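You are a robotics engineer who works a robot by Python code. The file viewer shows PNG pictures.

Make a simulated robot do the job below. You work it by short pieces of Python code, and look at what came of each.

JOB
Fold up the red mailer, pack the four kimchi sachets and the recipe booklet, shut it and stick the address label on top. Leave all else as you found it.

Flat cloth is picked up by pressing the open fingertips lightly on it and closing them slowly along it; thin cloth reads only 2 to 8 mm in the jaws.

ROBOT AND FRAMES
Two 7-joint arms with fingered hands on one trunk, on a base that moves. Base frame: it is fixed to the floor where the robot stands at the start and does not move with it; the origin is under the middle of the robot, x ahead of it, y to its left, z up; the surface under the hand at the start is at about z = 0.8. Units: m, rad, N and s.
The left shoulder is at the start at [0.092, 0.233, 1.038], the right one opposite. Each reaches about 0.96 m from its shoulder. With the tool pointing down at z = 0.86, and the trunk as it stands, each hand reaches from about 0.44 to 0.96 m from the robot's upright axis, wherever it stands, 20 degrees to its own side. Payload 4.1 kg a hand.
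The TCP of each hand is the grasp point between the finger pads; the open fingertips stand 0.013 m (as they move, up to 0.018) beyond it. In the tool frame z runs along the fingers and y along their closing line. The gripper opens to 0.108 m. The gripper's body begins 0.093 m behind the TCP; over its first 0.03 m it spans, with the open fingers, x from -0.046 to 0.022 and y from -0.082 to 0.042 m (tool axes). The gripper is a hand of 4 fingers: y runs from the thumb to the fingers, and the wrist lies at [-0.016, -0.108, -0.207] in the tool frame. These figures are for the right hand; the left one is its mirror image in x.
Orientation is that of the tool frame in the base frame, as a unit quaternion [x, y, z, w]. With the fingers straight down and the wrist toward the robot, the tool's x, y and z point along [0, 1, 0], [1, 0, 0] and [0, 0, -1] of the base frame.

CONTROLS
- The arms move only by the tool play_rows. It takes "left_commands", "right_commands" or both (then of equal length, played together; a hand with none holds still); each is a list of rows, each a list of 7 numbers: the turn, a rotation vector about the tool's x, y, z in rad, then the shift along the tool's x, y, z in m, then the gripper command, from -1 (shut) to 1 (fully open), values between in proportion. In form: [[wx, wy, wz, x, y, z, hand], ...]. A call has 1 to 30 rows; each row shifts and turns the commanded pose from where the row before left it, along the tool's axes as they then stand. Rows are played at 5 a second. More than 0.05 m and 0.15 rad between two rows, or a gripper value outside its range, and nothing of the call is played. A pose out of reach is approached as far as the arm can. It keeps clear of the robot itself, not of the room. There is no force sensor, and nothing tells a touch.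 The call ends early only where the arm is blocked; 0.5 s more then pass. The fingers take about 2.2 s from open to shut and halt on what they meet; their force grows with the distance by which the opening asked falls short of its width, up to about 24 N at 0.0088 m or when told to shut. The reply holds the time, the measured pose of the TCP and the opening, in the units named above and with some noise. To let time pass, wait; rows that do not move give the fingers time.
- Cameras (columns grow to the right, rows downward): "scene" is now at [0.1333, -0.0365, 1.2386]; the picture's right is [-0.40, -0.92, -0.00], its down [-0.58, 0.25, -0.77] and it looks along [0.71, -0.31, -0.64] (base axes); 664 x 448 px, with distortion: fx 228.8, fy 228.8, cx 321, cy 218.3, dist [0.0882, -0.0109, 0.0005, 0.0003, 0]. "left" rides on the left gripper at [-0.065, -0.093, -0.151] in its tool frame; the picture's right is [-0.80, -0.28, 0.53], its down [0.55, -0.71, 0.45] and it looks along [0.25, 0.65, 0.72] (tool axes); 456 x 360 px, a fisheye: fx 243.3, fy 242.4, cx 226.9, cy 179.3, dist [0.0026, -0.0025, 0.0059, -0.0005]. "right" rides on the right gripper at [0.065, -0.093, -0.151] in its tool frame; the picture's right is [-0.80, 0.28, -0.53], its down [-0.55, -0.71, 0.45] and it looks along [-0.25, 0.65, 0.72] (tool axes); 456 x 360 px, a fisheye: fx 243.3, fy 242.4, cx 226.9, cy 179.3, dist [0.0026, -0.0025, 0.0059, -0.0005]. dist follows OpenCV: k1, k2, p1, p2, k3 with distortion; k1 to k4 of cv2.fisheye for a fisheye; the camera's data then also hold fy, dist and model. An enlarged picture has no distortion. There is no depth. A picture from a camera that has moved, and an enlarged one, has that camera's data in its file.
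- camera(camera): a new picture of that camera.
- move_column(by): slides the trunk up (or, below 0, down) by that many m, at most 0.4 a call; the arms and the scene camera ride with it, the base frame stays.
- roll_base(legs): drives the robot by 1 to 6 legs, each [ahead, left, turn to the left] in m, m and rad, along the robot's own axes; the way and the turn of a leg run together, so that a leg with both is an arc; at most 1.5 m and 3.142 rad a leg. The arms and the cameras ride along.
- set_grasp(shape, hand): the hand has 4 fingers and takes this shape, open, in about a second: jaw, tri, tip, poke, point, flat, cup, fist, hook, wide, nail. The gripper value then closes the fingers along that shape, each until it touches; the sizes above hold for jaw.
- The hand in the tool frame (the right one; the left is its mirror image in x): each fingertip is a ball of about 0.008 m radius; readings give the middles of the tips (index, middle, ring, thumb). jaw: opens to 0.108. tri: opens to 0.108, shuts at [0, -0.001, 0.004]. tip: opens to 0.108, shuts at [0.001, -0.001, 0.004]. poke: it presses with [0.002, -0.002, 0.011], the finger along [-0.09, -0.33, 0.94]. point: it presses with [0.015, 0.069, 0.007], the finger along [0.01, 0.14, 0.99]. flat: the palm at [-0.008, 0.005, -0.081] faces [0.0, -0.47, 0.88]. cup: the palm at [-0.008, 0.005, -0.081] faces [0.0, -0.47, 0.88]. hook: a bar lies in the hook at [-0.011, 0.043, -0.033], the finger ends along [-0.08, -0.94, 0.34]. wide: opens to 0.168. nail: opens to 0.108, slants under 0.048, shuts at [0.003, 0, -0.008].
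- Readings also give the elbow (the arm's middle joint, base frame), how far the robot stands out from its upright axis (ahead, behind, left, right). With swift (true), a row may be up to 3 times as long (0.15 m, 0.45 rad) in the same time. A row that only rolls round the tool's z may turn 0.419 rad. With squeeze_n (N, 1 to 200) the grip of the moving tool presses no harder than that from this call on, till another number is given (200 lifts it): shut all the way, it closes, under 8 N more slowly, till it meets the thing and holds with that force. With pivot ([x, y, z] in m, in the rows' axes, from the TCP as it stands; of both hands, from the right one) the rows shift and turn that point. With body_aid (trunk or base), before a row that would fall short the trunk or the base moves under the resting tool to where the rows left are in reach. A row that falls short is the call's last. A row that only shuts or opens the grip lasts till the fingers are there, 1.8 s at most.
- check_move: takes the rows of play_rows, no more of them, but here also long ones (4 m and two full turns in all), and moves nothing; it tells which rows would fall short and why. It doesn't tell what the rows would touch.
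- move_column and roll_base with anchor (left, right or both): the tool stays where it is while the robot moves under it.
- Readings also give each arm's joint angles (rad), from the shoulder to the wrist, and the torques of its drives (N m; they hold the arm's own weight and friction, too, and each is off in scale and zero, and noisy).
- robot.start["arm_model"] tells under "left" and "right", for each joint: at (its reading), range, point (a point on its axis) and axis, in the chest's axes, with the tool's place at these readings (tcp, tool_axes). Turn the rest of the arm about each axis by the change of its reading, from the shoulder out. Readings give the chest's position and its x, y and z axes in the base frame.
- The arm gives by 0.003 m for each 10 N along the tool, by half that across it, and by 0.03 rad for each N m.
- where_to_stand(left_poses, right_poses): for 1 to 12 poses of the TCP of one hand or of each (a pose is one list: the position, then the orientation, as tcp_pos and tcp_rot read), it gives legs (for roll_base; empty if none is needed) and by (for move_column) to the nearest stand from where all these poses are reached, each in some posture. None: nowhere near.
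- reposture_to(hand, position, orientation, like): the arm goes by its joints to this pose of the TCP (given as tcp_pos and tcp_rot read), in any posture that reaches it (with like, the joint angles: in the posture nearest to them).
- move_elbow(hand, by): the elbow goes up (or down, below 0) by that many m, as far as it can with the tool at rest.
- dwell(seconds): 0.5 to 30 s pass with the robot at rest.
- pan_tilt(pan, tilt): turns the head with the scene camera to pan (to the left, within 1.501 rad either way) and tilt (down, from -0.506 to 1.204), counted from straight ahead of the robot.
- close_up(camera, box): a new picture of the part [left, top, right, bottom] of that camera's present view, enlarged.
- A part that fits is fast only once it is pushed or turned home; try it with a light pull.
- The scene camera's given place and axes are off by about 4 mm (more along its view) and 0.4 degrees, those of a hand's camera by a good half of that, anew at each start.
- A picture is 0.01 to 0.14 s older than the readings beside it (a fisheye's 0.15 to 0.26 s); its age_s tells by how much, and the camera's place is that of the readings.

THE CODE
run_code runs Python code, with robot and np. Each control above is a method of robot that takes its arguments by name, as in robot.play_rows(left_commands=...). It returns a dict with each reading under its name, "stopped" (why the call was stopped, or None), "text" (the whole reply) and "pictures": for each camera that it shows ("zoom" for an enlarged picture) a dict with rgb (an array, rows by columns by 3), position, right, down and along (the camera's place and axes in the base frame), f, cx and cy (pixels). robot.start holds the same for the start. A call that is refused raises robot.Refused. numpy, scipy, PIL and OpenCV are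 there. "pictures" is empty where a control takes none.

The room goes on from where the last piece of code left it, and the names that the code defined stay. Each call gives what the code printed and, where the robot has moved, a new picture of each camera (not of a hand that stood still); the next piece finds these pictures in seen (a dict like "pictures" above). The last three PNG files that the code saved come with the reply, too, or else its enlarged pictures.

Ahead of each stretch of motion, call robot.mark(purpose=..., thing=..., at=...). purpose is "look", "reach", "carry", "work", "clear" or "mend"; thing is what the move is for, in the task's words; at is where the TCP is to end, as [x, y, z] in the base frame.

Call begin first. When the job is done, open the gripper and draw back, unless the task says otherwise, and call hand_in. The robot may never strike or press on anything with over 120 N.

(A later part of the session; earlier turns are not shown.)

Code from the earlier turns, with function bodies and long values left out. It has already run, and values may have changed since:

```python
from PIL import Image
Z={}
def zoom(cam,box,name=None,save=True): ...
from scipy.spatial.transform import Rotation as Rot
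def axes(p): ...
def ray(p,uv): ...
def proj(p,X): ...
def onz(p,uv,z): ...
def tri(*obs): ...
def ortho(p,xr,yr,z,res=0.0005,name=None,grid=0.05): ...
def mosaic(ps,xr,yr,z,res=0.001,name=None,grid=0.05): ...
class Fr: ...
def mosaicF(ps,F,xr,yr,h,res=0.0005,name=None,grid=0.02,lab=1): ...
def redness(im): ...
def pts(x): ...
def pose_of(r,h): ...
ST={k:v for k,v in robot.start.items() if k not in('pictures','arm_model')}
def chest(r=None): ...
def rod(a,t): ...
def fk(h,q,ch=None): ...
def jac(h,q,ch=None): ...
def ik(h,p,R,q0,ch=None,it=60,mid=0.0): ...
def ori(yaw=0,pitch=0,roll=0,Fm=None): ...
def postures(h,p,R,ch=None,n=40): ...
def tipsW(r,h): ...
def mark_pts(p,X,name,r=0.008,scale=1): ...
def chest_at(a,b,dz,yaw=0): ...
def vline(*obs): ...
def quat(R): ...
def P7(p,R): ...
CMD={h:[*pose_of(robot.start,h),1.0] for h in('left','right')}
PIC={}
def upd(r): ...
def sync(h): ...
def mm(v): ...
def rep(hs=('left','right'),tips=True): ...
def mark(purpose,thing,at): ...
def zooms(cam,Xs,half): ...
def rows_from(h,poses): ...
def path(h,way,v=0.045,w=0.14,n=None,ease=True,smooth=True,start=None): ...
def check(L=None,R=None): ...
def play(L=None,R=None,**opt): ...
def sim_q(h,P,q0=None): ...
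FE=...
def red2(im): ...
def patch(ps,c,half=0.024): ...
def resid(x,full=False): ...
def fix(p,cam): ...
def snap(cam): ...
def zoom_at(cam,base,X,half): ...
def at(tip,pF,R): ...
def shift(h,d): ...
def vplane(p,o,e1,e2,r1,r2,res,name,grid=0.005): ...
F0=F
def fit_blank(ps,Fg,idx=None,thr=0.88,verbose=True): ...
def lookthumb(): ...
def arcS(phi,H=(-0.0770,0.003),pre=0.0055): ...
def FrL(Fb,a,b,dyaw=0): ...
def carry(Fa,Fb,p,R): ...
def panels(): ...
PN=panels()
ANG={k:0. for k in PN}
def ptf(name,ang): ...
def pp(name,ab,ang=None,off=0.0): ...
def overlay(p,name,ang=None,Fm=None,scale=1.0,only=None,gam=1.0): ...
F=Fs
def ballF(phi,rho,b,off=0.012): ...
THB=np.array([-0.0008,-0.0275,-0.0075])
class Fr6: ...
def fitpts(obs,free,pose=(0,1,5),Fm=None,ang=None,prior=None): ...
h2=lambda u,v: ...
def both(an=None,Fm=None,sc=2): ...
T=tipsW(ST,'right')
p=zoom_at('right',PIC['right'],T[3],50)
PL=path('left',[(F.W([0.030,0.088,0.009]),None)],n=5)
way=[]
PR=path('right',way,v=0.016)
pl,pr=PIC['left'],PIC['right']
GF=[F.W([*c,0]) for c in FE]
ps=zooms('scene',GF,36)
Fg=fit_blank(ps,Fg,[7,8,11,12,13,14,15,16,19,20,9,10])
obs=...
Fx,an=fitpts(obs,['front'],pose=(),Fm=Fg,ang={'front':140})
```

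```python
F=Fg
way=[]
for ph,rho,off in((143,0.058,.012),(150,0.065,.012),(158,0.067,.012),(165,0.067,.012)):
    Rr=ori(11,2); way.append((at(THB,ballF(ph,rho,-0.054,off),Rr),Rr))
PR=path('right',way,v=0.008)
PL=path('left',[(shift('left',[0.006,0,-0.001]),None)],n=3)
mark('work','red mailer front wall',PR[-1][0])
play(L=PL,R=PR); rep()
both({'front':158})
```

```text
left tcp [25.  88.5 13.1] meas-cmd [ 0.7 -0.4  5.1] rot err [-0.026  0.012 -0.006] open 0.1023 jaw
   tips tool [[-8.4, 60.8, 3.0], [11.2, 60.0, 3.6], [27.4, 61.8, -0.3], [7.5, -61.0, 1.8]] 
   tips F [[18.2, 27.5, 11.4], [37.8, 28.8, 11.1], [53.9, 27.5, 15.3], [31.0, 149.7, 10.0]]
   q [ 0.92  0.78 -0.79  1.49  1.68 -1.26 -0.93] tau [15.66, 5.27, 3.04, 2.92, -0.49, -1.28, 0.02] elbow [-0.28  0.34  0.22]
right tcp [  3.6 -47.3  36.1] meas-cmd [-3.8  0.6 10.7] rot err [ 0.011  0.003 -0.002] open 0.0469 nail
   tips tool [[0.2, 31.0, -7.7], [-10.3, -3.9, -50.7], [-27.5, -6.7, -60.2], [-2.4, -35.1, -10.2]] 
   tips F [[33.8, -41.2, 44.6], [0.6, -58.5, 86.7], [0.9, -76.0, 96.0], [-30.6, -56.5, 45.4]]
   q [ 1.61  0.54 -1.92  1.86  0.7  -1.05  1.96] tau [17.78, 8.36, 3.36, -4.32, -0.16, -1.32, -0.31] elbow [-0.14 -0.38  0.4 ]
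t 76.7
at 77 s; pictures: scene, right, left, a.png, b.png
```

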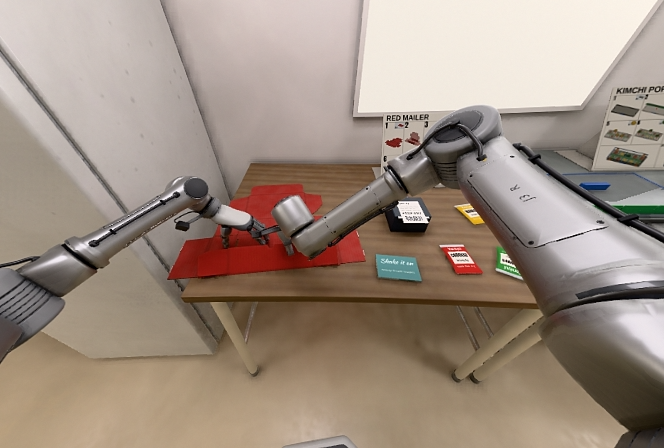

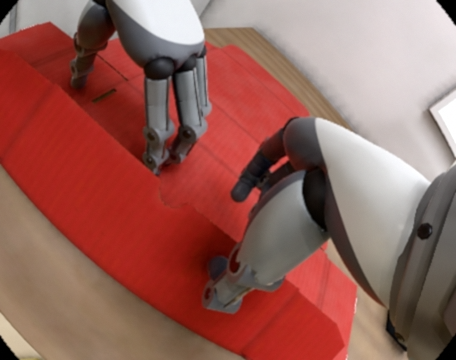

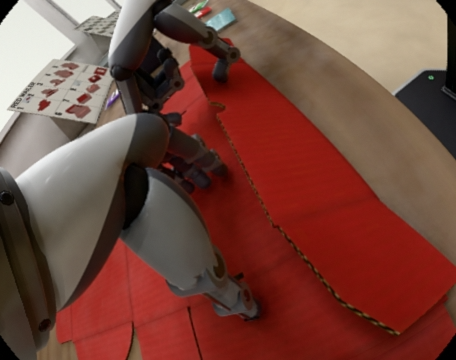

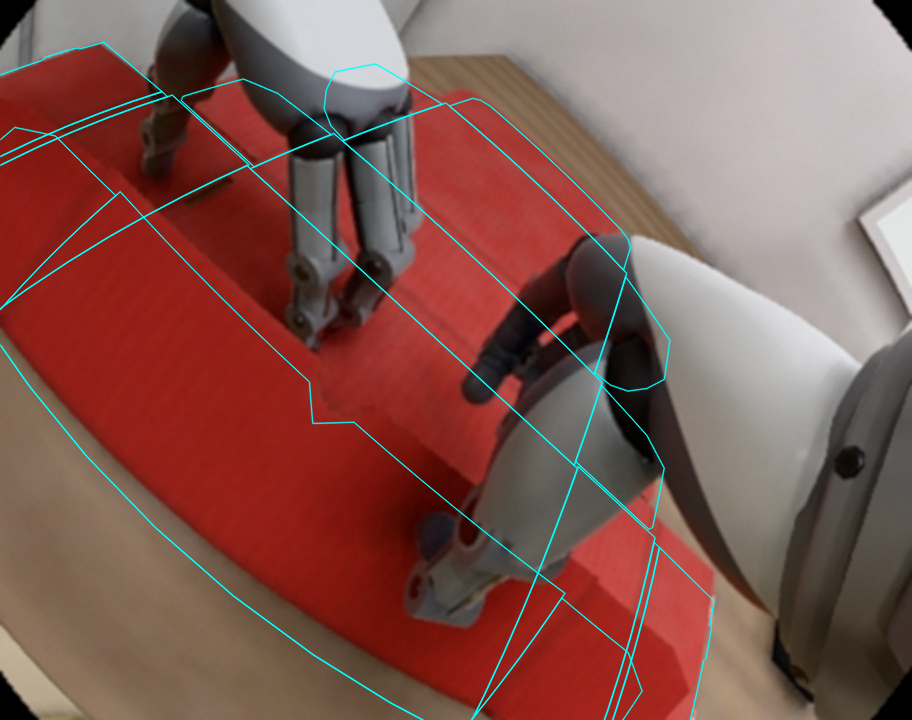

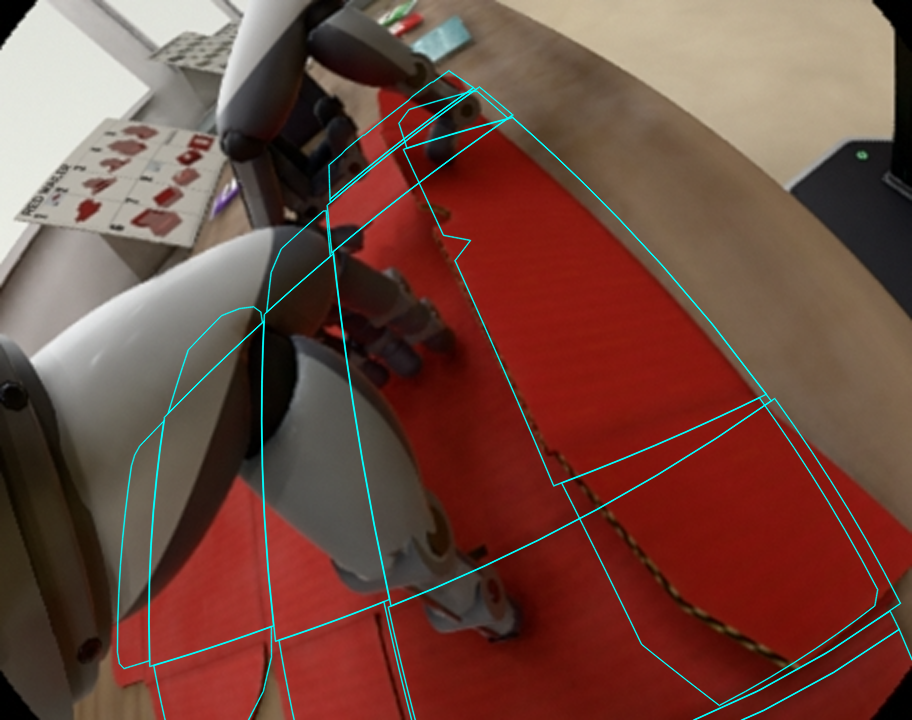

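```python
PA=dict(PIC)
F=FrL(F,0.008,0,1.5)
way=[]
for ph,rho,off in((135,0.064,.012),(110,0.064,.012),(85,0.064,.012),(62,0.064,.013)):
    Rr=ori(10,2); way.append((at(THB,ballF(ph,rho,-0.054,off),Rr),Rr))
PR=path('right',way,v=0.022)
mark('work','red mailer front wall',PR[-1][0])
play(R=PR); rep()
GF=[F.W([*c,0]) for c in FE]; ps=zooms('scene',GF,36); BK=[7,8,11,12,13,14,15,16,19,20,9,10]
F=fit_blank(ps,F,BK); F=fit_blank(ps,F,BK); print(mm(F0.L(F.o)),np.degrees(F.yaw-F0.yaw))
both({'front':75})
```

```text
left tcp [21.4 88.3 13. ] meas-cmd [ 2.8 -0.2  5. ] rot err [-0.024  0.01  -0.006] open 0.0985 jaw
   tips tool [[-8.4, 60.8, 3.0], [10.4, 62.4, 3.6], [27.4, 61.8, -0.3], [6.9, -57.9, 0.7]] 
   tips F [[13.0, 27.5, 11.2], [31.8, 25.9, 10.9], [48.7, 26.5, 15.0], [28.4, 146.2, 11.1]]
   q [ 0.92  0.78 -0.79  1.51  1.68 -1.26 -0.92] tau [14.87, 5.33, 1.37, 3.93, -0.38, -1.07, 0.13] elbow [-0.28  0.35  0.22]
right tcp [-96.  -49.7  49.4] meas-cmd [-0.4 -1.3  2.5] rot err [-0.003 -0.004  0.002] open 0.0452 nail
   tips tool [[0.2, 31.0, -7.7], [-10.3, -3.9, -50.7], [-27.5, -6.7, -60.2], [-1.3, -30.8, -9.1]] 
   tips F [[-65.8, -44.2, 58.3], [-100.0, -60.7, 100.0], [-100.2, -78.1, 109.4], [-126.4, -56.3, 57.3]]
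   q [ 1.64  0.55 -1.93  2.16  0.62 -1.26  2.15] tau [22.07, 6.02, 9.32, 1.56, -0.94, -0.46, -0.09] elbow [-0.16 -0.38  0.41]
t 78.6
n 9 shift [ 5.4 -0.8] turn 1.84 res 2.3
n 9 shift [ 0.1 -0.1] turn 0.10 res 2.0
[-139.4   80.2    0. ] 8.431040830401702
at 82 s; pictures: scene, right, left, a.png, b.png
```

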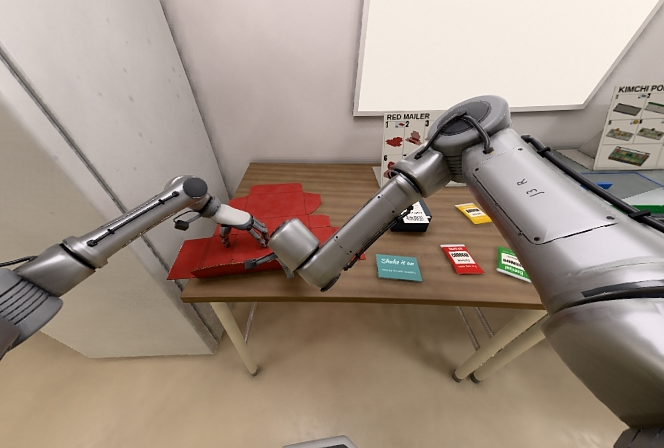

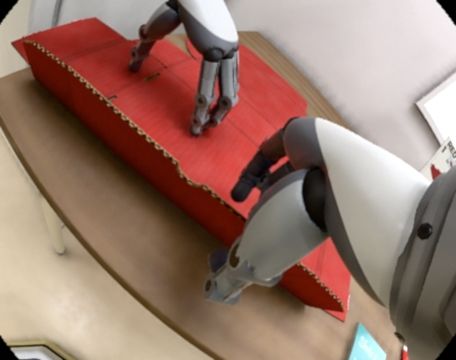

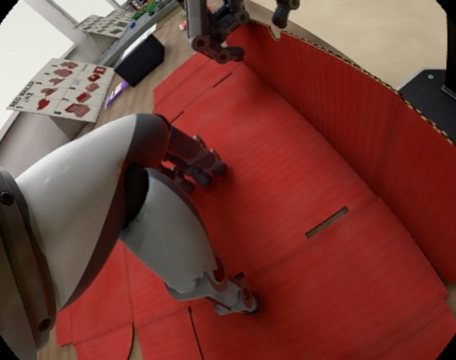

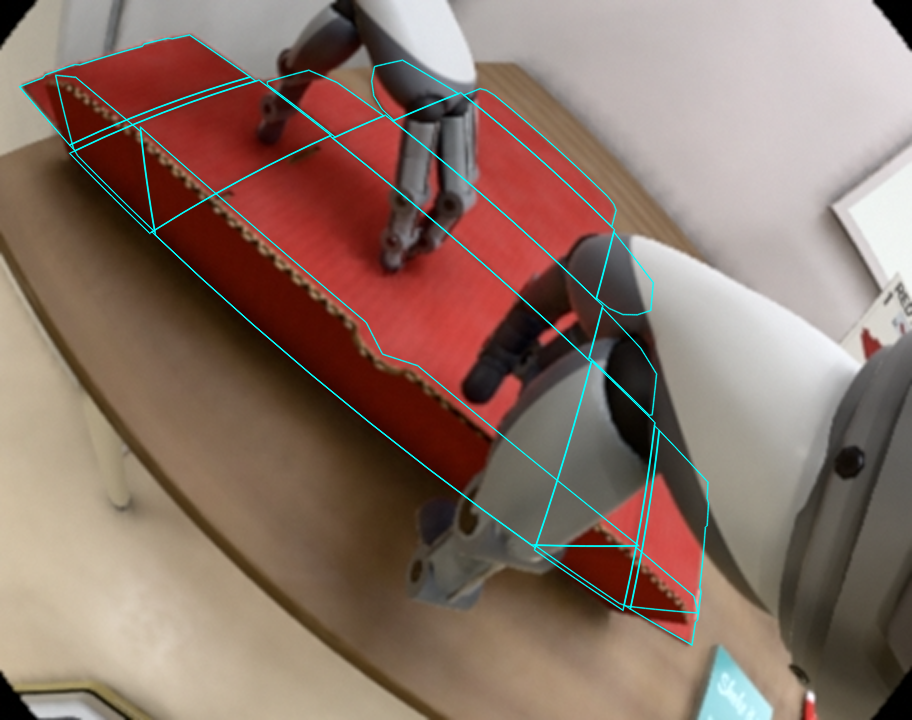

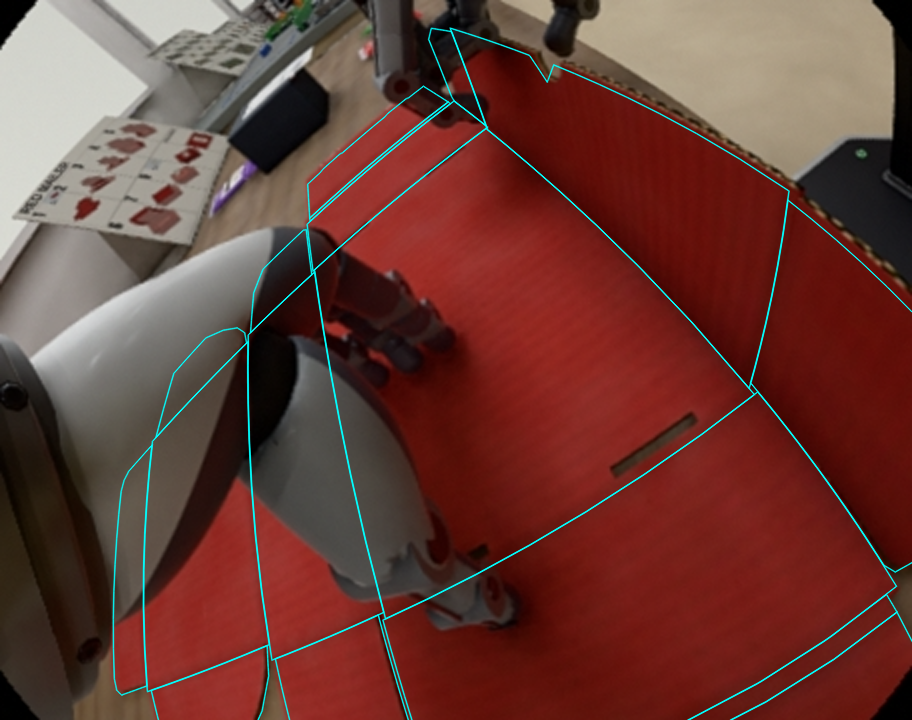

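```python
sync('right')
pl=F.L(CMD['left'][0]); print(mm(pl))
PL=path('left',[(F.W(pl+[0.003,0,0.005]),None),(F.W([0.042,0.088,0.0145]),ori(-88)),(F.W([0.044,0.088,0.0065]),ori(-88))],v=0.008,ease=False)
Rr=ori(8,8)
PR=path('right',[(at(THB,ballF(68,0.070,-0.042,0.012),Rr),Rr)],n=len(PL))
way=[(at(THB,ballF(ph,rho,-0.042,off),Rr),Rr) for ph,rho,off in((85,.071,.012),(105,.071,.012),(125,.071,.012),(140,.071,.012),(155,.070,.012),(168,.069,.012),(180,.068,.012))]
PR+=path('right',way,v=0.016,start=PR[-1])
print(len(PL),len(PR))
mark('work','red mailer front wall',PR[-1][0])
play(L=PL,R=PR); rep()
GF=[F.W([*c,0]) for c in FE]; ps=zooms('scene',GF,36); Fg=fit_blank(ps,F,BK)
both({'front':158},Fg)
```

```text
[16.1 88.9  8. ]
5 15
STOPPED: stopped in row 15 (right hand): the arm was blocked; the commanded pose is now the measured one
t: 85.9
left_tcp_pos: [0.6043, 0.1186, 0.8131]
left_tcp_rot: [1.0, 0.022, 0.008, 0.014]
left_opening: 0.1023
left_shape: jaw
left_fingertips: [[-0.0084, 0.0608, 0.003], [0.0097, 0.0612, 0.0033], [0.0274, 0.0618, -0.0003], [0.008, -0.0615, 0.0009]]
left_joint angles: [0.946, 0.742, -0.792, 1.401, 1.658, -1.234, -0.911]
left_joint torques: [19.89, 7.46, 6.04, 4.74, -0.2, -0.19, 0.18]
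left_elbow: [0.2947, 0.3741, 1.0263]
right_tcp_pos: [0.568, -0.0014, 0.8413]
right_tcp_rot: [0.652, 0.757, 0.031, 0.028]
right_opening: 0.0478
right_shape: nail
right_fingertips: [[0.0002, 0.031, -0.0077], [-0.0103,
left tcp [47.  86.9 12.6] meas-cmd [0. 0. 0.] rot err [0. 0. 0.] open 0.1023 jaw
   tips tool [[-8.4, 60.8, 3.0], [9.7, 61.2, 3.3], [27.4, 61.8, -0.3], [8.0, -61.5, 0.9]] 
   tips F [[41.1, 25.7, 11.2], [59.2, 26.1, 11.2], [76.9, 26.3, 15.1], [52.5, 148.6, 10.1]]
   q [ 0.95  0.74 -0.79  1.4   1.66 -1.23 -0.91] tau [19.89, 7.46, 6.04, 4.74, -0.2, -0.19, 0.18] elbow [-0.26  0.34  0.23]
right tcp [ 10.3 -33.   40.8] meas-cmd [0. 0. 0.] rot err [0. 0. 0.] open 0.0478 nail
   tips tool [[0.2, 31.0, -7.7], [-10.3, -3.9, -50.7], [-27.5, -6.7, -60.2], [-0.8, -29.9, -6.8]] 
   tips F [[40.2, -28.4, 51.1], [3.8, -44.3, 91.0], [2.7, -61.8, 100.3], [-19.6, -38.2, 45.1]]
   q [ 1.62  0.5  -1.92  1.8   0.65 -1.04  1.97] tau [17.91, 6.32, 5.0, -1.87, -0.01, -0.26, -0.05] elbow [-0.18 -0.36  0.4 ]
t 85.9
n 6 shift [10.5  1.3] turn 1.93 res 3.3
at 86 s; pictures: scene, right, left, a.png, b.png
```

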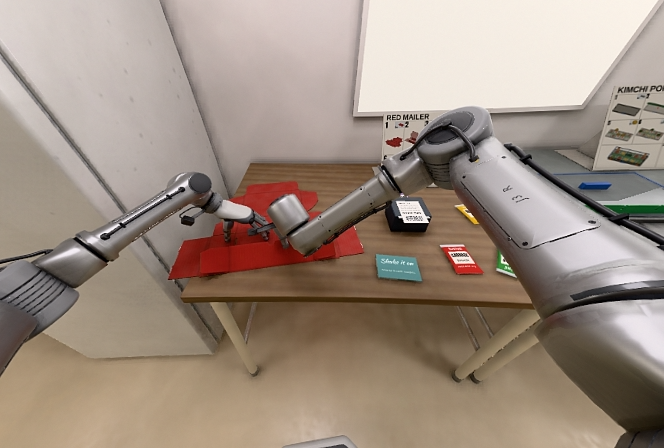

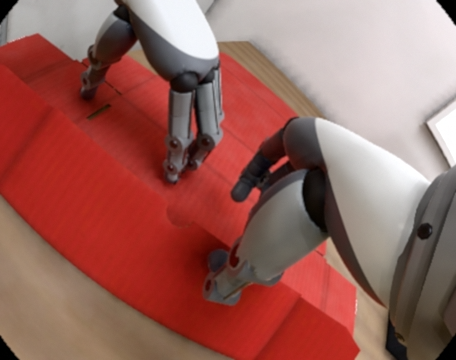

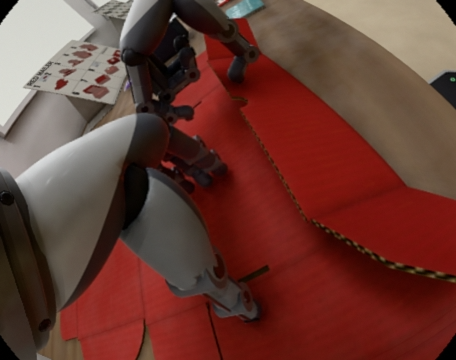

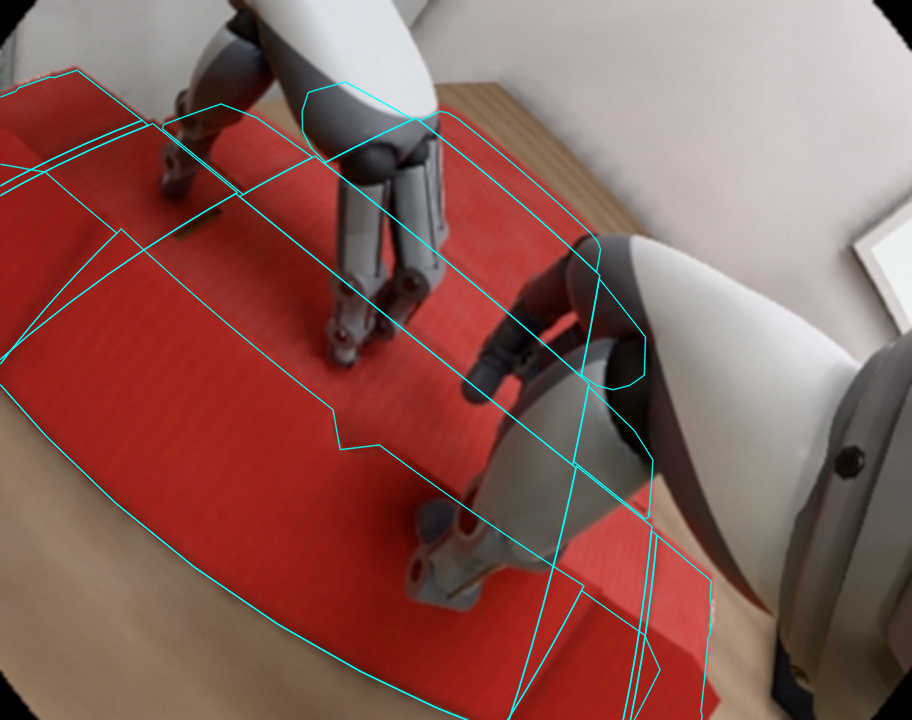

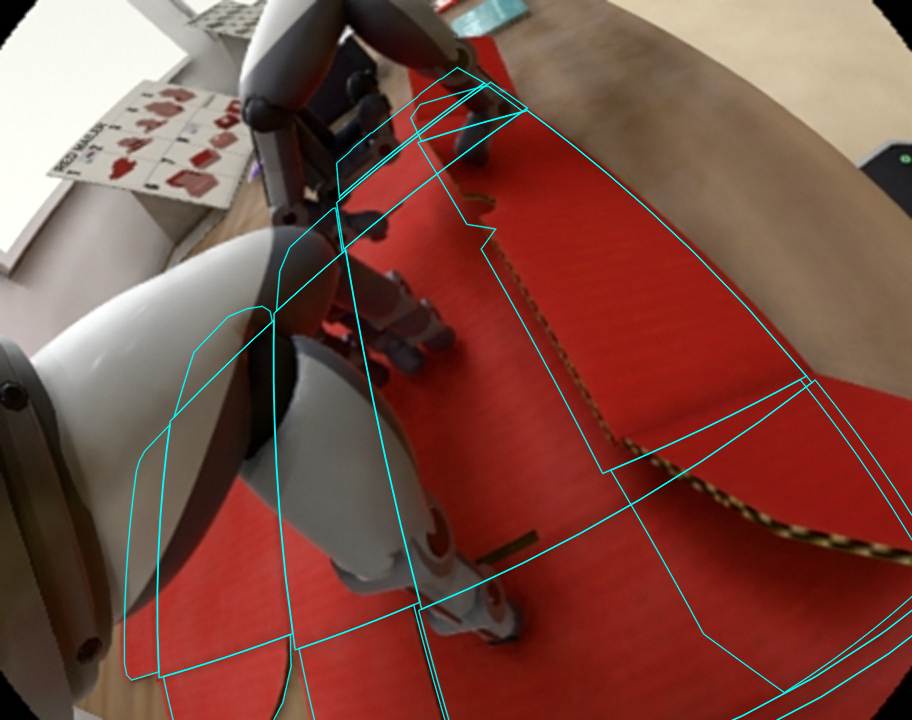

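```python
F=Fg
PL=path('left',[(shift('left',[0,0,-0.003]),None)],n=2)
Rr=ori(8,3)
PR=path('right',[(at(THB,ballF(ph,rho,-0.042,off),Rr),Rr) for ph,rho,off in((132,.066,.012),(110,.065,.012),(85,.064,.012),(62,.064,.013))],v=0.022)
mark('work','red mailer front wall',PR[-1][0])
play(L=PL,R=PR); rep()
GF=[F.W([*c,0]) for c in FE]; ps=zooms('scene',GF,36)
F=fit_blank(ps,F,BK); F=fit_blank(ps,F,BK); print(mm(F0.L(F.o)),np.degrees(F.yaw-F0.yaw))
both({'front':75})
p=zoom_at('scene',ps[0],F.W([0.03,0.02,0.0]),75); overlay(p,'c',{'front':75},scale=1.5);
```

```text
left tcp [38.9 85.2 13.3] meas-cmd [-0.5  0.9  3.7] rot err [-0.002  0.002  0.01 ] open 0.1005 jaw
   tips tool [[-8.4, 60.8, 3.0], [9.0, 61.7, 3.7], [27.4, 61.8, -0.3], [7.7, -61.0, 1.0]] 
   tips F [[30.4, 24.4, 12.0], [47.8, 23.4, 11.6], [66.1, 23.4, 16.0], [46.8, 146.1, 10.6]]
   q [ 0.95  0.74 -0.79  1.4   1.66 -1.24 -0.92] tau [17.28, 4.75, 3.29, 4.13, -0.63, 0.44, 0.09] elbow [-0.26  0.35  0.22]
right tcp [-95.7 -37.8  38.7] meas-cmd [-0.4 -0.5 -8.7] rot err [-0.023 -0.002 -0.004] open 0.0468 nail
   tips tool [[0.3, 30.7, -7.0], [-10.3, -3.9, -50.7], [-27.3, -7.1, -61.0], [-2.4, -30.8, -8.6]] 
   tips F [[-66.0, -33.2, 48.0], [-101.9, -49.0, 89.0], [-103.4, -66.4, 99.1], [-126.4, -44.7, 45.0]]
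   q [ 1.62  0.54 -1.94  2.09  0.55 -1.22  2.11] tau [21.32, 5.17, 8.67, 2.03, -0.7, -0.27, -0.07] elbow [-0.2  -0.37  0.4 ]
t 87.6
n 8 shift [ 2.4 -0.6] turn 0.52 res 1.0
n 8 shift [-0. -0.] turn 0.04 res 1.0
[-126.7   82.9    0. ] 10.924196459531135
at 92 s; pictures: scene, right, a.png, b.png, c.png
```

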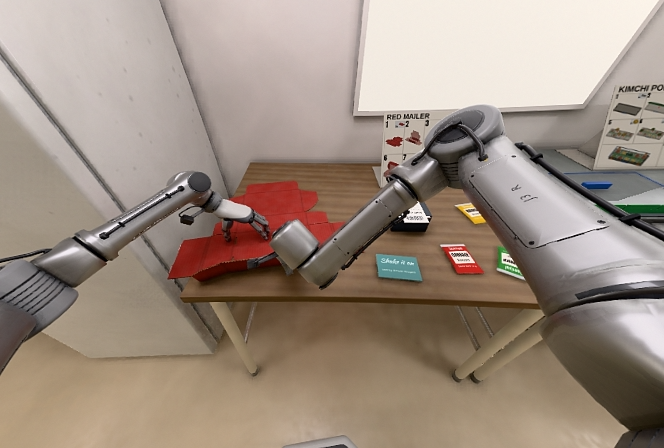

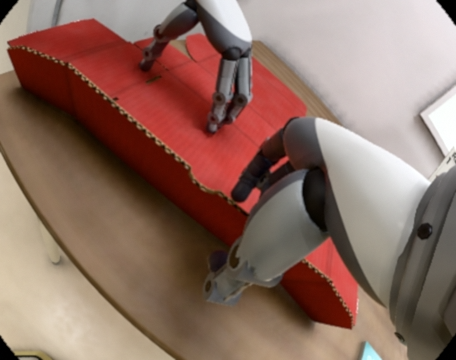

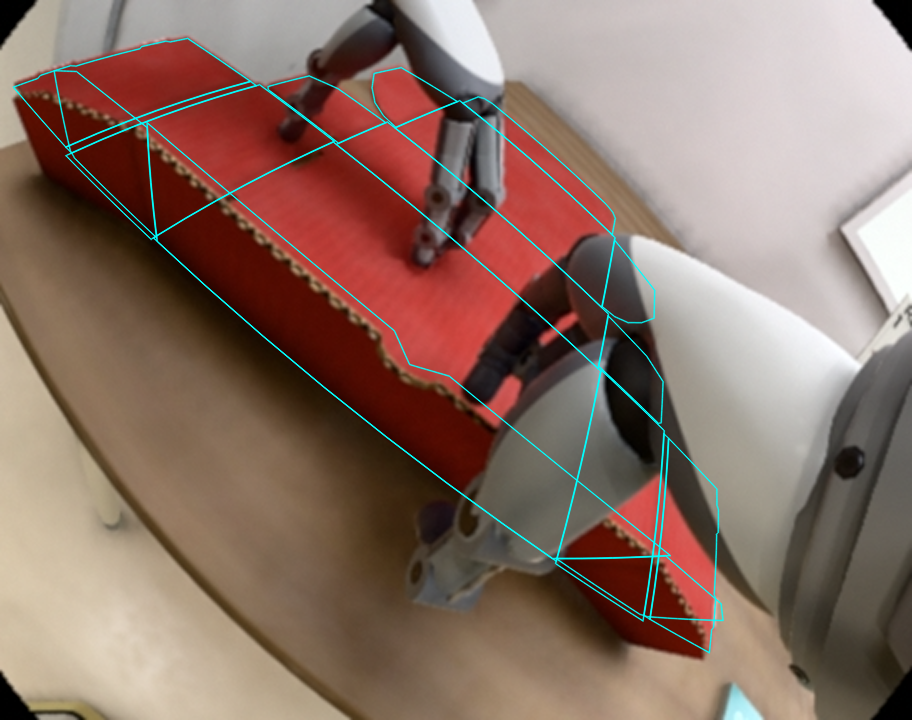

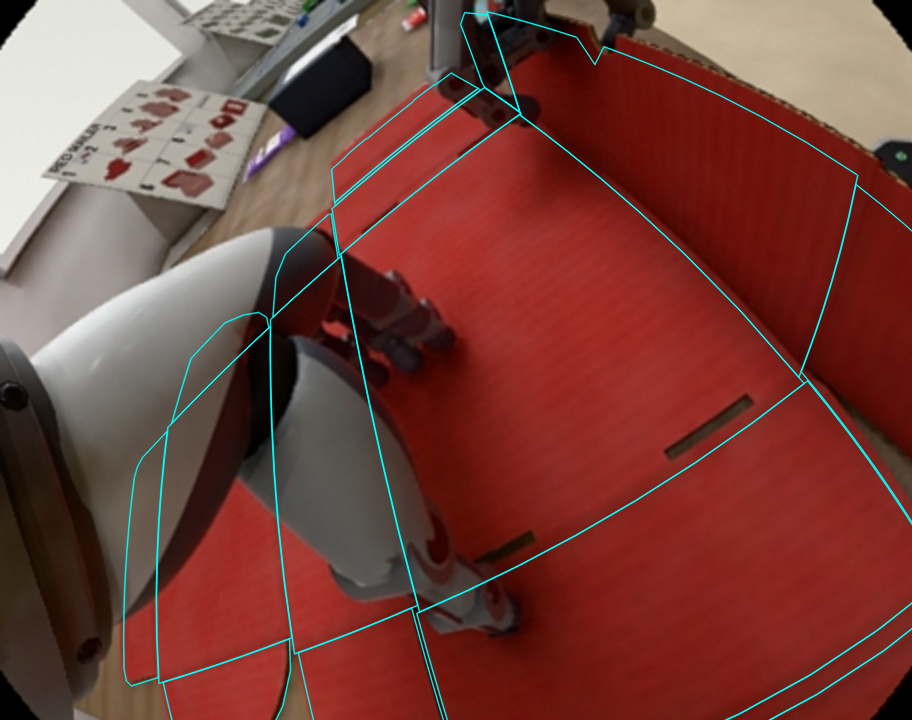

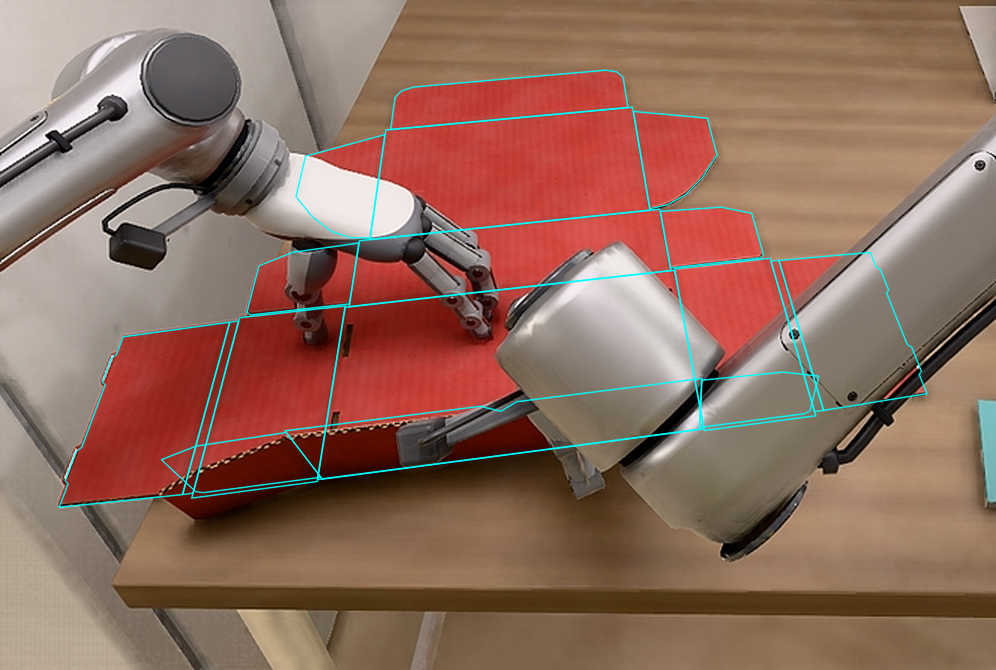

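```python
sync('right'); HT=0.0015; ANG.update(front=75,earFL=-20,earFR=-20)
def pp(name,ab,ang=None,off=0.0):
    "point of a panel; off is measured from its inner face (hinges lie in the board's middle)"
    R,t=ptf(name,{**ANG,**(ang or {})}); ab=np.array(ab,float)
    return np.concatenate([ab,np.full(ab.shape[:-1]+(1,),0.003+off)],-1)@R.T+t
def hand_spheres(h,shape,g):
    u=(g+1)/2; S=[]
    def chain(pts,rs,tag):
        for i in range(len(pts)-1):
            for t in np.linspace(0,1,4)[(i>0):]: S.append((np.array(pts[i])*(1-t)+np.array(pts[i+1])*t,rs[i]*(1-t)+rs[i+1]*t,tag+('tip' if i==len(pts)-2 else '')))
    lerp=lambda a,b,t:np.array(a)*(1-t)+np.array(b)*t
    if shape=='nail':
        k=np.clip(u/0.42,0,1); k2=np.clip((u-0.42)/0.58,0,1)
        f=lambda c,m,o: lerp(lerp(c,m,k),o,k2)
        chain([(.009,.033,-.082),f((.004,.038,-.034),(.003,.053,-.04),(.002,.052,-.035)),f((.003,.024,-.013),(.002,.046,-.016),(0,.059,-.012)),f((.002,.009,-.008),(.001,.031,-.008),(0,.061,.003))],[.011,.009,.0085,.008],'index')
        chain([(.005,-.02,-.09),f((0,-.022,-.048),(-.002,-.04,-.05),(-.002,-.04,-.05)),f((0,-.024,-.019),(-.002,-.046,-.02),(-.005,-.052,-.019)),f((.002,-.009,-.008),(-.001,-.028,-.008),(-.007,-.061,.002))],[.016,.014,.011,.009],'thumb')
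        chain([(-.01,.033,-.086),(-.01,.03,-.036),(-.01,.003,-.033),(-.01,-.004,-.05)],[.011,.01,.009,.008],'mid')
        chain([(-.029,.03,-.09),(-.028,.027,-.044),(-.028,.001,-.043),(-.027,-.007,-.06)],[.011,.01,.009,.008],'ring')
    else:
        for x,dz,dy,tag in((.009,0,0,'index'),(-.01,0,.01,'mid'),(-.028,-.004,.004,'ring')):
            chain([(x,.033,-.082+dz),lerp((x,.033+dy,-.033+dz),(x,.052+dy,-.035+dz),u),lerp((x,.018+dy*.6,-.01+dz),(x,.059+dy,-.011+dz),u),lerp((x,.008,.004+dz),(x,.061,.004+dz),u)],[.011,.009,.0085,.008],tag)
        chain([(.005,-.02,-.09),lerp((0,-.024,-.048),(-.002,-.04,-.05),u),lerp((0,-.019,-.017),(-.005,-.052,-.019),u),lerp((.001,-.009,.003),(-.007,-.061,.002),u)],[.016,.014,.011,.009],'thumb')
    for x in(-.033,-.012,.009):
        for t in np.linspace(0,1,6): S.append((lerp((x,.028,-.09),(x*.7-.004,-.055,-.13),t),.013+.004*t,'palm'))
    S+=[(np.array([-.016,-.07,-.155]),.04,'flange'),(np.array([-.016,-.108,-.207]),.055,'wrist'),(np.array([.065,-.093,-.151]),.02,'cam'),(np.array([.035,-.085,-.158]),.012,'cam')]
    C=np.array([s[0] for s in S]); 
    if h=='left': C=C*[-1,1,1]
    return C,np.array([s[1] for s in S]),[s[2] for s in S]
def poly_dist(P,poly):
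    poly=np.array(poly); A=poly; B=np.roll(poly,-1,0); d=B-A
    t=np.clip(((P[:,None]-A)*d).sum(-1)/(d*d).sum(-1),0,1); D=np.linalg.norm(P[:,None]-(A+t[...,None]*d),axis=-1).min(1)
    c=((A[:,1]>P[:,None,1])!=(B[:,1]>P[:,None,1]))&(P[:,None,0]<d[:,0]*(P[:,None,1]-A[:,1])/np.where(d[:,1]==0,1e-9,d[:,1])+A[:,0])
    return np.where(c.sum(1)%2==1,0,D)
def clear(h,pose,shape,ang=None,Fm=None,thr=0.008,other=None):
    Fm=Fm or F; p,R,g=pose; C,r,tag=hand_spheres(h,shape,g); Cw=p+C@R.T; X=Fm.L(Cw); out=[]
    for k,(par,o,ax,poly) in PN.items():
        Rk,t=ptf(k,{**ANG,**(ang or {})}); Y=(X-t)@Rk
        d=np.hypot(poly_dist(Y[:,:2],poly),Y[:,2]-0.0015)-r-0.0015; i=d.argmin()
        if d[i]<thr: out.append('%s-%s %.0f'%(tag[i],k,d[i]*1000))
    d=Cw[:,2]-0.8005-r; i=d.argmin()
    if d[i]<thr: out.append('%s-table %.0f'%(tag[i],d[i]*1000))
    if other is not None:
        (p2,R2,g2),sh2=other; C2,r2,tag2=hand_spheres('left' if h=='right' else 'right',sh2,g2); D=np.linalg.norm(Cw[:,None]-(p2+C2@R2.T),axis=-1)-r[:,None]-r2; i,j=np.unravel_index(D.argmin(),D.shape)
        if D[i,j]<0.03: out.append('%s-OTHER %s %.0f'%(tag[i],tag2[j],D[i,j]*1000))
    return out
def rx(d): return Rot.from_euler('x',d,degrees=True).as_matrix()
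def ry(d): return Rot.from_euler('y',d,degrees=True).as_matrix()
def rz(d): return Rot.from_euler('z',d,degrees=True).as_matrix()
HS=np.array([[0,1,0],[0,0,1],[1,0,0.]])   # handshake: x up, y ahead, z left
def paddle(roll,tau,swing=0,Fm=None):
    "fingers point left; roll 90 = palm up; tau: fingers dip; swing>0: fingers turn into the wall"
    Fm=Fm or F; return Fm.R@rx(-tau)@ry(roll)@rz(20+swing)@HS
IJ=np.array([0.009,0.061,0.004]); RJ=np.array([-0.028,0.062,0.0]); MJ=np.array([-0.01,0.062,0.004])
F1=FrL(F0,-0.15,0.085,0)
Rp=paddle(75,12,0,F1); print(F1.L(F1.o+Rp.T).T.round(2))
P0=(F1.W([0.165,-0.225,0.032])-Rp@IJ,Rp,1.0)
PR=path('right',[(shift('right',[0,0,0.06]),None),(F1.W([0.0,-0.2,0.14]),Rot.from_matrix(np.array([CMD['right'][1],Rp])).mean().as_matrix()),(P0[0]+[0,0,0.05],Rp),P0])
print(len(PR)); o=sim_q('right',PR); print(np.array([x[0] for x in o])[::3].round(2)); check(R=PR)
for q,el in postures('right',P0[0],Rp): print(q.round(2),F0.L(el).round(2))
```

```text
[[ 0.97  0.24 -0.09]
 [ 0.05  0.15  0.99]
 [ 0.25 -0.96  0.13]]
20
right sim max err 0.0001 q end [ 1.11  0.92 -1.22  1.18  2.58 -0.85  1.41] elbow min [-0.33 -0.57  0.29] max [-0.21 -0.37  0.45]
[[ 1.66  0.57 -1.92  2.12  0.61 -1.21  2.09]
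 [ 1.68  0.75 -1.8   2.18  0.81 -1.08  2.11]
 [ 1.6   1.01 -1.73  2.17  1.05 -0.82  2.07]
 [ 1.55  1.16 -1.7   2.06  1.49 -0.6   1.87]
 [ 1.42  1.15 -1.54  1.78  2.07 -0.62  1.55]
 [ 1.26  1.03 -1.33  1.4   2.42 -0.81  1.43]
 [ 1.14  0.96 -1.23  1.23  2.58 -0.85  1.46]]
check: every row is in reach
right fingertips at the last pose, as now bent (base frame): [[0.662, -0.224, 0.856], [0.641, -0.27, 0.881], [0.623, -0.278, 0.879], [0.644, -0.232, 0.915]]
[ 0.87  0.78 -0.95  0.9  -0.75  1.06 -1.91] [-0.34 -0.49  0.2 ]
[ 0.76  0.25  0.49  0.85 -2.14  1.68 -1.84] [-0.36 -0.35  0.11]
[ 1.47  0.85 -2.34  1.21  0.74  0.89 -2.68] [-0.29 -0.45  0.37]
[ 1.37 -0.05  2.13  1.2   2.49  1.95 -2.63] [-0.3  -0.19  0.25]
[ 1.54  0.76 -2.25  0.93 -2.58 -0.99  0.81] [-0.27 -0.41  0.39]
[ 0.69  0.42 -0.    1.27  1.42 -1.49  1.77] [-0.37 -0.41  0.11]
[ 1.2   0.92 -1.8   1.09  0.14  0.84 -2.33] [-0.31 -0.5   0.31]
[ 0.79  0.67 -0.61  0.85 -1.07  1.19 -1.83] [-0.35 -0.47  0.17]
[ 1.49  0.05  2.11  0.91 -0.68 -1.82  0.78] [-0.28 -0.21  0.31]
[ 1.34 -0.04  1.71  0.99 -0.28 -1.94  0.94] [-0.3  -0.2   0.26]
[ 0.74  0.54 -0.24  0.82 -1.43  1.35 -1.78] [-0.36 -0.43  0.14]
[ 0.84  0.8  -0.67  1.26  2.03 -1.04  1.69] [-0.35 -0.5   0.21]
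[ 1.04  0.91 -1.09  1.21  2.44 -0.88  1.49] [-0.33 -0.51  0.28]
at 94 s; pictures: scene
```

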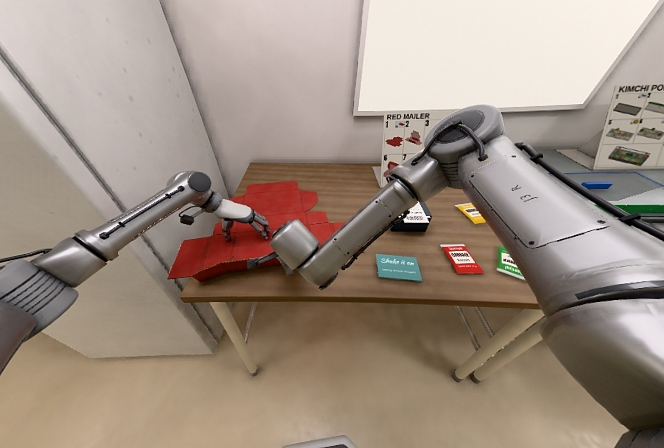

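```python
ds,dr=fix(Z['disp'],'scene'),fix(Z['dispR'],'right')
for n,u,v in(('lab BL',(211,127),(222,142)),('lab BR',(388,101),(322,224)),('lab FR',(543,253),(215,356)),('lab FL',(347,289),(87,259)),('top BL',(135,107),(217,101)),('top BR',(402,69),(366,228)),('top FR',(541,203),(279,341)),('top FL',(250,252),(98,197))):
    X,e=tri((ds,u),(dr,v)); print(n,mm(F0.L(X)),e)
OBST={'disp':([-0.075,-0.44,0],[0.068,-0.318,0.073]),'fridge':([-0.182,0.465,-0.8],[0.5,1.2,1.2]),'card':([0.225,-0.76,0],[0.41,-0.325,0.3]),'wall':([0.445,-2,-1],[0.6,2,2]),'table':([-0.307,-0.77,-0.03],[0.435,0.297,0]),'bench':([-0.3,-1.9,-0.05],[0.44,-0.80,0.12])}
def arm_spheres(h,q):
    p,R,P,A=fk(h,q); sg=np.sign((P[4]-P[5])@A[5]); dr=P[5]+sg*0.065*A[5]; S=[]
    for t in np.linspace(0,1,6): S.append((P[2]*(1-t)+P[3]*t,0.062,'upper'))
    for t in np.linspace(0,1,7): S.append((P[4]*(1-t)+dr*t,0.045,'fore'))
    S+=[(P[4],0.055,'elbow'),(P[3],0.065,'elbow'),(dr,0.052,'drum'),(P[5],0.056,'wrist')]
    return np.array([s[0] for s in S]),np.array([s[1] for s in S]),[s[2] for s in S]
def room(h,P,shape,q0=None,thr=0.03,box=None,other=None):
    "least clearance of arm and hand from the room along a path"
    q=np.array(q0 if q0 is not None else ST[h+'_joint angles']); best={}; emax=0
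    for n,(p,R,g) in enumerate(P):
        q,e,J=ik(h,p,R,q); emax=max(emax,e); C,r,tag=arm_spheres(h,q); na=len(r); C2,r2,t2=hand_spheres(h,shape,g)
        C=np.r_[C,p+C2@R.T]; r=np.r_[r,r2]; tag=tag+t2; X=F0.L(C)
        for k,(lo,hi) in OBST.items():
            d=np.linalg.norm(np.maximum(0,np.maximum(np.array(lo)-X,X-np.array(hi))),axis=1)-r
            if k=='table': d=np.where(['tip' in t for t in tag],1,d)
            i=d.argmin()
            if d[i]<best.get(k,(thr,))[0]: best[k]=(round(d[i],3),tag[i],n)
        if box is not None:
            Xb=F.L(C[:na])
            for k,(par,o,ax,poly) in PN.items():
                Rk,t=ptf(k,{**ANG,**box}); Y=(Xb-t)@Rk; d=np.hypot(poly_dist(Y[:,:2],poly),Y[:,2])-r[:na]; i=d.argmin()
                if d[i]<best.get(k,(0.015,))[0]: best[k]=(round(d[i],3),tag[i],n)
    print(h,'rows',len(P),'ik err %.4f'%emax,'q',q.round(2),{k:(float(v[0]),v[1],v[2]) for k,v in best.items()}); return q
qR=room('right',PR,'jaw')
PI=path('right',[(F1.W([0.165,-0.125,0.032])-Rp@IJ,Rp)],start=PR[-1]); qR=room('right',PI,'jaw',qR)
def paddle_pose(phi,Fm,rho=0.084,b=-0.122,tau=12,roll=None,gap=0.0):
    roll=np.clip(90-phi-2,-8,75) if roll is None else roll; R=paddle(roll,tau,0,Fm)
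    u=np.array([np.cos(np.radians(phi)),0,np.sin(np.radians(phi))]); n=np.array([-u[2],0,u[0]]); H=np.array([0.0813,0,HT])
    T=np.array([IJ,MJ,RJ])@(Fm.R.T@R).T; k=(T@n).argmax()
    p=H+u*(rho-T[0]@u)+n*(-0.0095-gap-T[k]@n); p[1]=b-T[:,1].min()
    return Fm.W(p),R,1.0
LH=(F1.W([0.0,-0.085,0.012]),ori(-20,20,Fm=F1),-1.0)
PS=[]
for ph in(22,35,50,65,80,95,110,120,130):
    P=paddle_pose(ph,F1,rho=np.interp(ph,[22,90,110],[0.084,0.09,0.104])); PS.append(P)
    print(ph,mm(F1.L(P[0]+P[1]@IJ)),clear('right',P,'jaw',{'back':ph},F1,other=(LH,'jaw')),'| L',clear('left',LH,'jaw',{'back':ph},F1))
room('right',PS,'jaw',qR);
```

```text
lab BL [  33.9 -339.5   75.9] [0.0001, 0.0001]
lab BR [  34.5 -414.7   76.7] [0.0006, 0.0006]
lab FR [ -78.5 -417.9   75.2] [0.0003, 0.0003]
lab FL [ -80.9 -341.2   75.4] [0.0002, 0.0002]
top BL [  59.1 -318.2   73.9] [0.0005, 0.0005]
top BR [  61.3 -436.3   73. ] [0.0007, 0.0007]
top FR [ -44.9 -438.1   72. ] [0.0008, 0.0008]
top FL [ -47.7 -320.3   73. ] [0.0003, 0.0003]
right rows 20 ik err 0.0001 q [ 1.11  0.92 -1.22  1.18  2.58 -0.85  1.41] {'disp': (0.018, 'flange', 19), 'table': (0.009, 'mid', 19)}
right rows 4 ik err 0.0002 q [ 1.19  0.78 -1.3   1.2   2.53 -0.7   1.52] {'disp': (0.021, 'flange', 0), 'table': (0.009, 'mid', 0)}
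22 [ 162.7 -115.1   24.2] ['midtip-back 1', 'indextip-lid 0', 'ring-earBR -10', 'index-dustR -1', 'ring-table -3'] | L ['thumbtip-base -6', 'thumbtip-table -3']
35 [ 156.5 -113.6   42.6] ['midtip-back 0', 'indextip-lid 0', 'ring-earBR -8', 'index-dustR -2'] | L ['thumbtip-base -6', 'thumbtip-table -3']
50 [ 144.2 -112.3   61.6] ['midtip-back 0', 'indextip-lid 0', 'ring-earBR -5', 'index-dustR -1'] | L ['thumbtip-base -6', 'thumbtip-table -3']
65 [ 127.  -111.4   77.1] ['midtip-back 1', 'indextip-lid -0', 'ring-earBR -2', 'index-dustR 0'] | L ['thumbtip-base -6', 'thumbtip-table -3']
80 [ 106.1 -111.    87.6] ['midtip-back 1', 'indextip-lid 0', 'ringtip-earBR 3', 'indextip-dustR 1'] | L ['thumbtip-base -6', 'thumbtip-table -3']
95 [  82.6 -111.1   95.5] ['midtip-back 1', 'indextip-lid 0', 'ringtip-earBR 3', 'indextip-dustR 1'] | L ['thumbtip-base -6', 'thumbtip-table -3']
110 [  59.3 -111.1  104.2] ['ringtip-back -1', 'midtip-lid 1', 'ringtip-earBR -0', 'midtip-dustR 1'] | L ['thumbtip-base -6', 'thumbtip-table -3']
120 [  47.  -111.1  101.8] ['ringtip-back -1', 'ringtip-lid 4', 'ringtip-earBR -0', 'midtip-dustR 4', 'midtip-OTHER mid 26'] | L ['thumbtip-base -6', 'ring-back 5', 'ring-lid -3', 'thumbtip-table -3']
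130 [  34.5 -111.1   98. ] ['ringtip-back -1', 'ringtip-lid 2', 'ringtip-earBR -0', 'ringtip-dustR 3', 'midtip-OTHER index 16'] | L ['thumbtip-base -6', 'ring-back -9', 'palm-lid -14', 'thumbtip-table -3']
right rows 9 ik err 0.0002 q [ 0.73  0.96 -1.    1.91  2.07 -0.14  0.42] {'table': (-0.003, 'ring', 0)}
at 94 s; pictures: none, as the robot has not moved
```

```python
for a,pt,yw in((-0.018,20,-10),(-0.02,15,-10),(-0.025,15,0)):
    LH=(F1.W([a,-0.085,0.014]),ori(yw,pt,Fm=F1),-1.0); print(a,pt,clear('left',LH,'jaw',{'back':130},F1,other=(PS[-1],'jaw')))
Rmid=Rot.from_matrix(np.array([CMD['right'][1],Rp])).mean().as_matrix()
PR=path('right',[(shift('right',[0,-0.005,0.06]),None),(F1.W([0.03,-0.21,0.15]),Rmid)])
PL=path('left',[(shift('left',[0,0,0.03]),None),(F.W([-0.03,0.085,0.115]),ori(-50,5),0.1)],n=len(PR))
for i in range(0,len(PR),2): print(i,clear('left',PL[i],'jaw',other=(PR[i],'nail')),clear('right',PR[i],'nail'))
qR=room('right',PR,'nail'); qL=room('left',PL,'jaw')
Rpin=ori(0,15); ppin=F.W(pp('front',(-0.0813-0.047,-0.002),off=-0.0015)); zt=Rpin[:,2]
PL2=path('left',[(ppin-zt*0.065+F.Wd([0.005,0.015,0]),ori(-10,13),-0.3),(ppin-zt*0.035,Rpin,-0.35),(ppin,Rpin,-0.45)],start=PL[-1],v=0.035)
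for i in range(len(PL2)): print(i,clear('left',PL2[i],'jaw',other=(PR[-1],'jaw')))
room('left',PL2,'jaw',qL); check(L=PL+PL2)
```

```text
-0.018 20 ['thumbtip-base -4', 'mid-back 8', 'ring-lid -9', 'thumbtip-table -1', 'index-OTHER midtip 30']
-0.02 15 ['thumbtip-base -3', 'mid-back 7', 'palm-lid -13', 'thumbtip-table -0', 'index-OTHER midtip 27']
-0.025 15 ['thumbtip-base -3', 'ring-lid -5', 'thumbtip-table -0']
0 [] []
2 [] []
4 [] []
6 [] []
8 [] []
10 [] []
right rows 11 ik err 0.0001 q [ 1.56  1.15 -1.68  1.95  1.65 -0.63  1.71] {}
left rows 11 ik err 0.0001 q [ 0.8   0.99 -0.75  2.08  1.11 -1.07  0.29] {'table': (0.03, 'index', 0)}
0 []
1 []
2 []
3 []
4 []
5 []
6 []
7 []
8 []
left rows 9 ik err 0.0001 q [ 0.65  0.56 -1.08  2.2  -0.05 -1.71  1.34] {}
check: left hand would fall short: row 17, 18, 19, 20 (row 17: the arm would meet the other arm; short by 0.003 m and 0.035 rad; the last pose is in reach with the trunk moved by 0.1 m; with body_aid the robot looks for a place from which the rows are in reach)
left fingertips at the last pose, as now bent (base frame): [[0.537, 0.019, 0.858], [0.537, 0.038, 0.857], [0.535, 0.056, 0.861], [0.42, 0.03, 0.828]]
at 96 s; pictures: scene
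```

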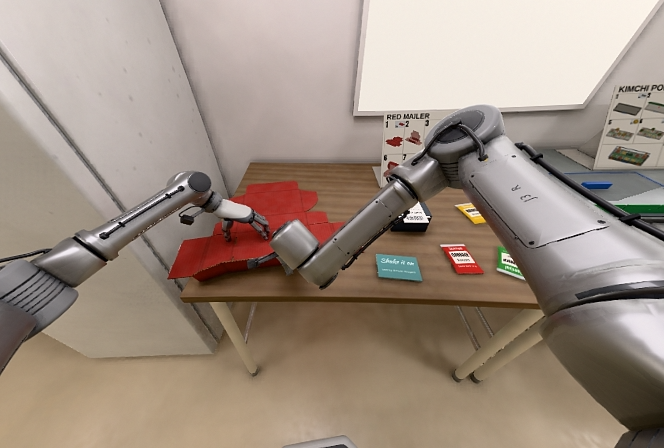

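```python
check(L=PL,R=PR)
mark('reach','red mailer front wall (to lift the blank)',ppin)
play(L=PL,R=PR); rep(tips=False)
upd(robot.set_grasp(shape='jaw',hand='right')); CMD['right'][2]=1.0
sync('left')
GF=[F.W([*c,0]) for c in FE]; ps=zooms('scene',GF,36); F=fit_blank(ps,F,BK+[0,2])
p=zoom_at('scene',ps[0],F.W([0.03,0.02,0.0]),75); overlay(p,'c',scale=1.5);
overlay(snap('left'),'b',scale=2);
```

```text
check: every row is in reach
left fingertips at the last pose, as now bent (base frame): [[0.571, 0.064, 0.915], [0.586, 0.076, 0.914], [0.599, 0.088, 0.919], [0.502, 0.163, 0.907]]
right fingertips at the last pose, as now bent (base frame): [[0.575, -0.186, 0.936], [0.554, -0.218, 0.978], [0.545, -0.236, 0.977], [0.524, -0.178, 0.971]]
left tcp [-30.8  84.5 112.8] meas-cmd [-0.8 -0.5 -2.2] rot err [0.01  0.004 0.001] open 0.0591 jaw
   q [ 0.78  0.98 -0.73  2.08  1.1  -1.09  0.28] tau [18.21, 7.82, 8.93, 3.69, -0.99, 0.91, 0.01] elbow [-0.32  0.44  0.24]
right tcp [ -31.5 -207.9  150. ] meas-cmd [ 1.3 -2.5  0. ] rot err [-0.001  0.004  0.003] open 0.0471 nail
   q [ 1.54  1.16 -1.67  1.97  1.62 -0.62  1.73] tau [22.63, 5.81, 10.96, 0.22, -0.86, 0.48, -0.09] elbow [-0.33 -0.57  0.45]
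t 101.2
n 12 shift [ 0.2 -0. ] turn -0.04 res 14.3
at 102 s; pictures: scene, right, left, c.png, b.png
```

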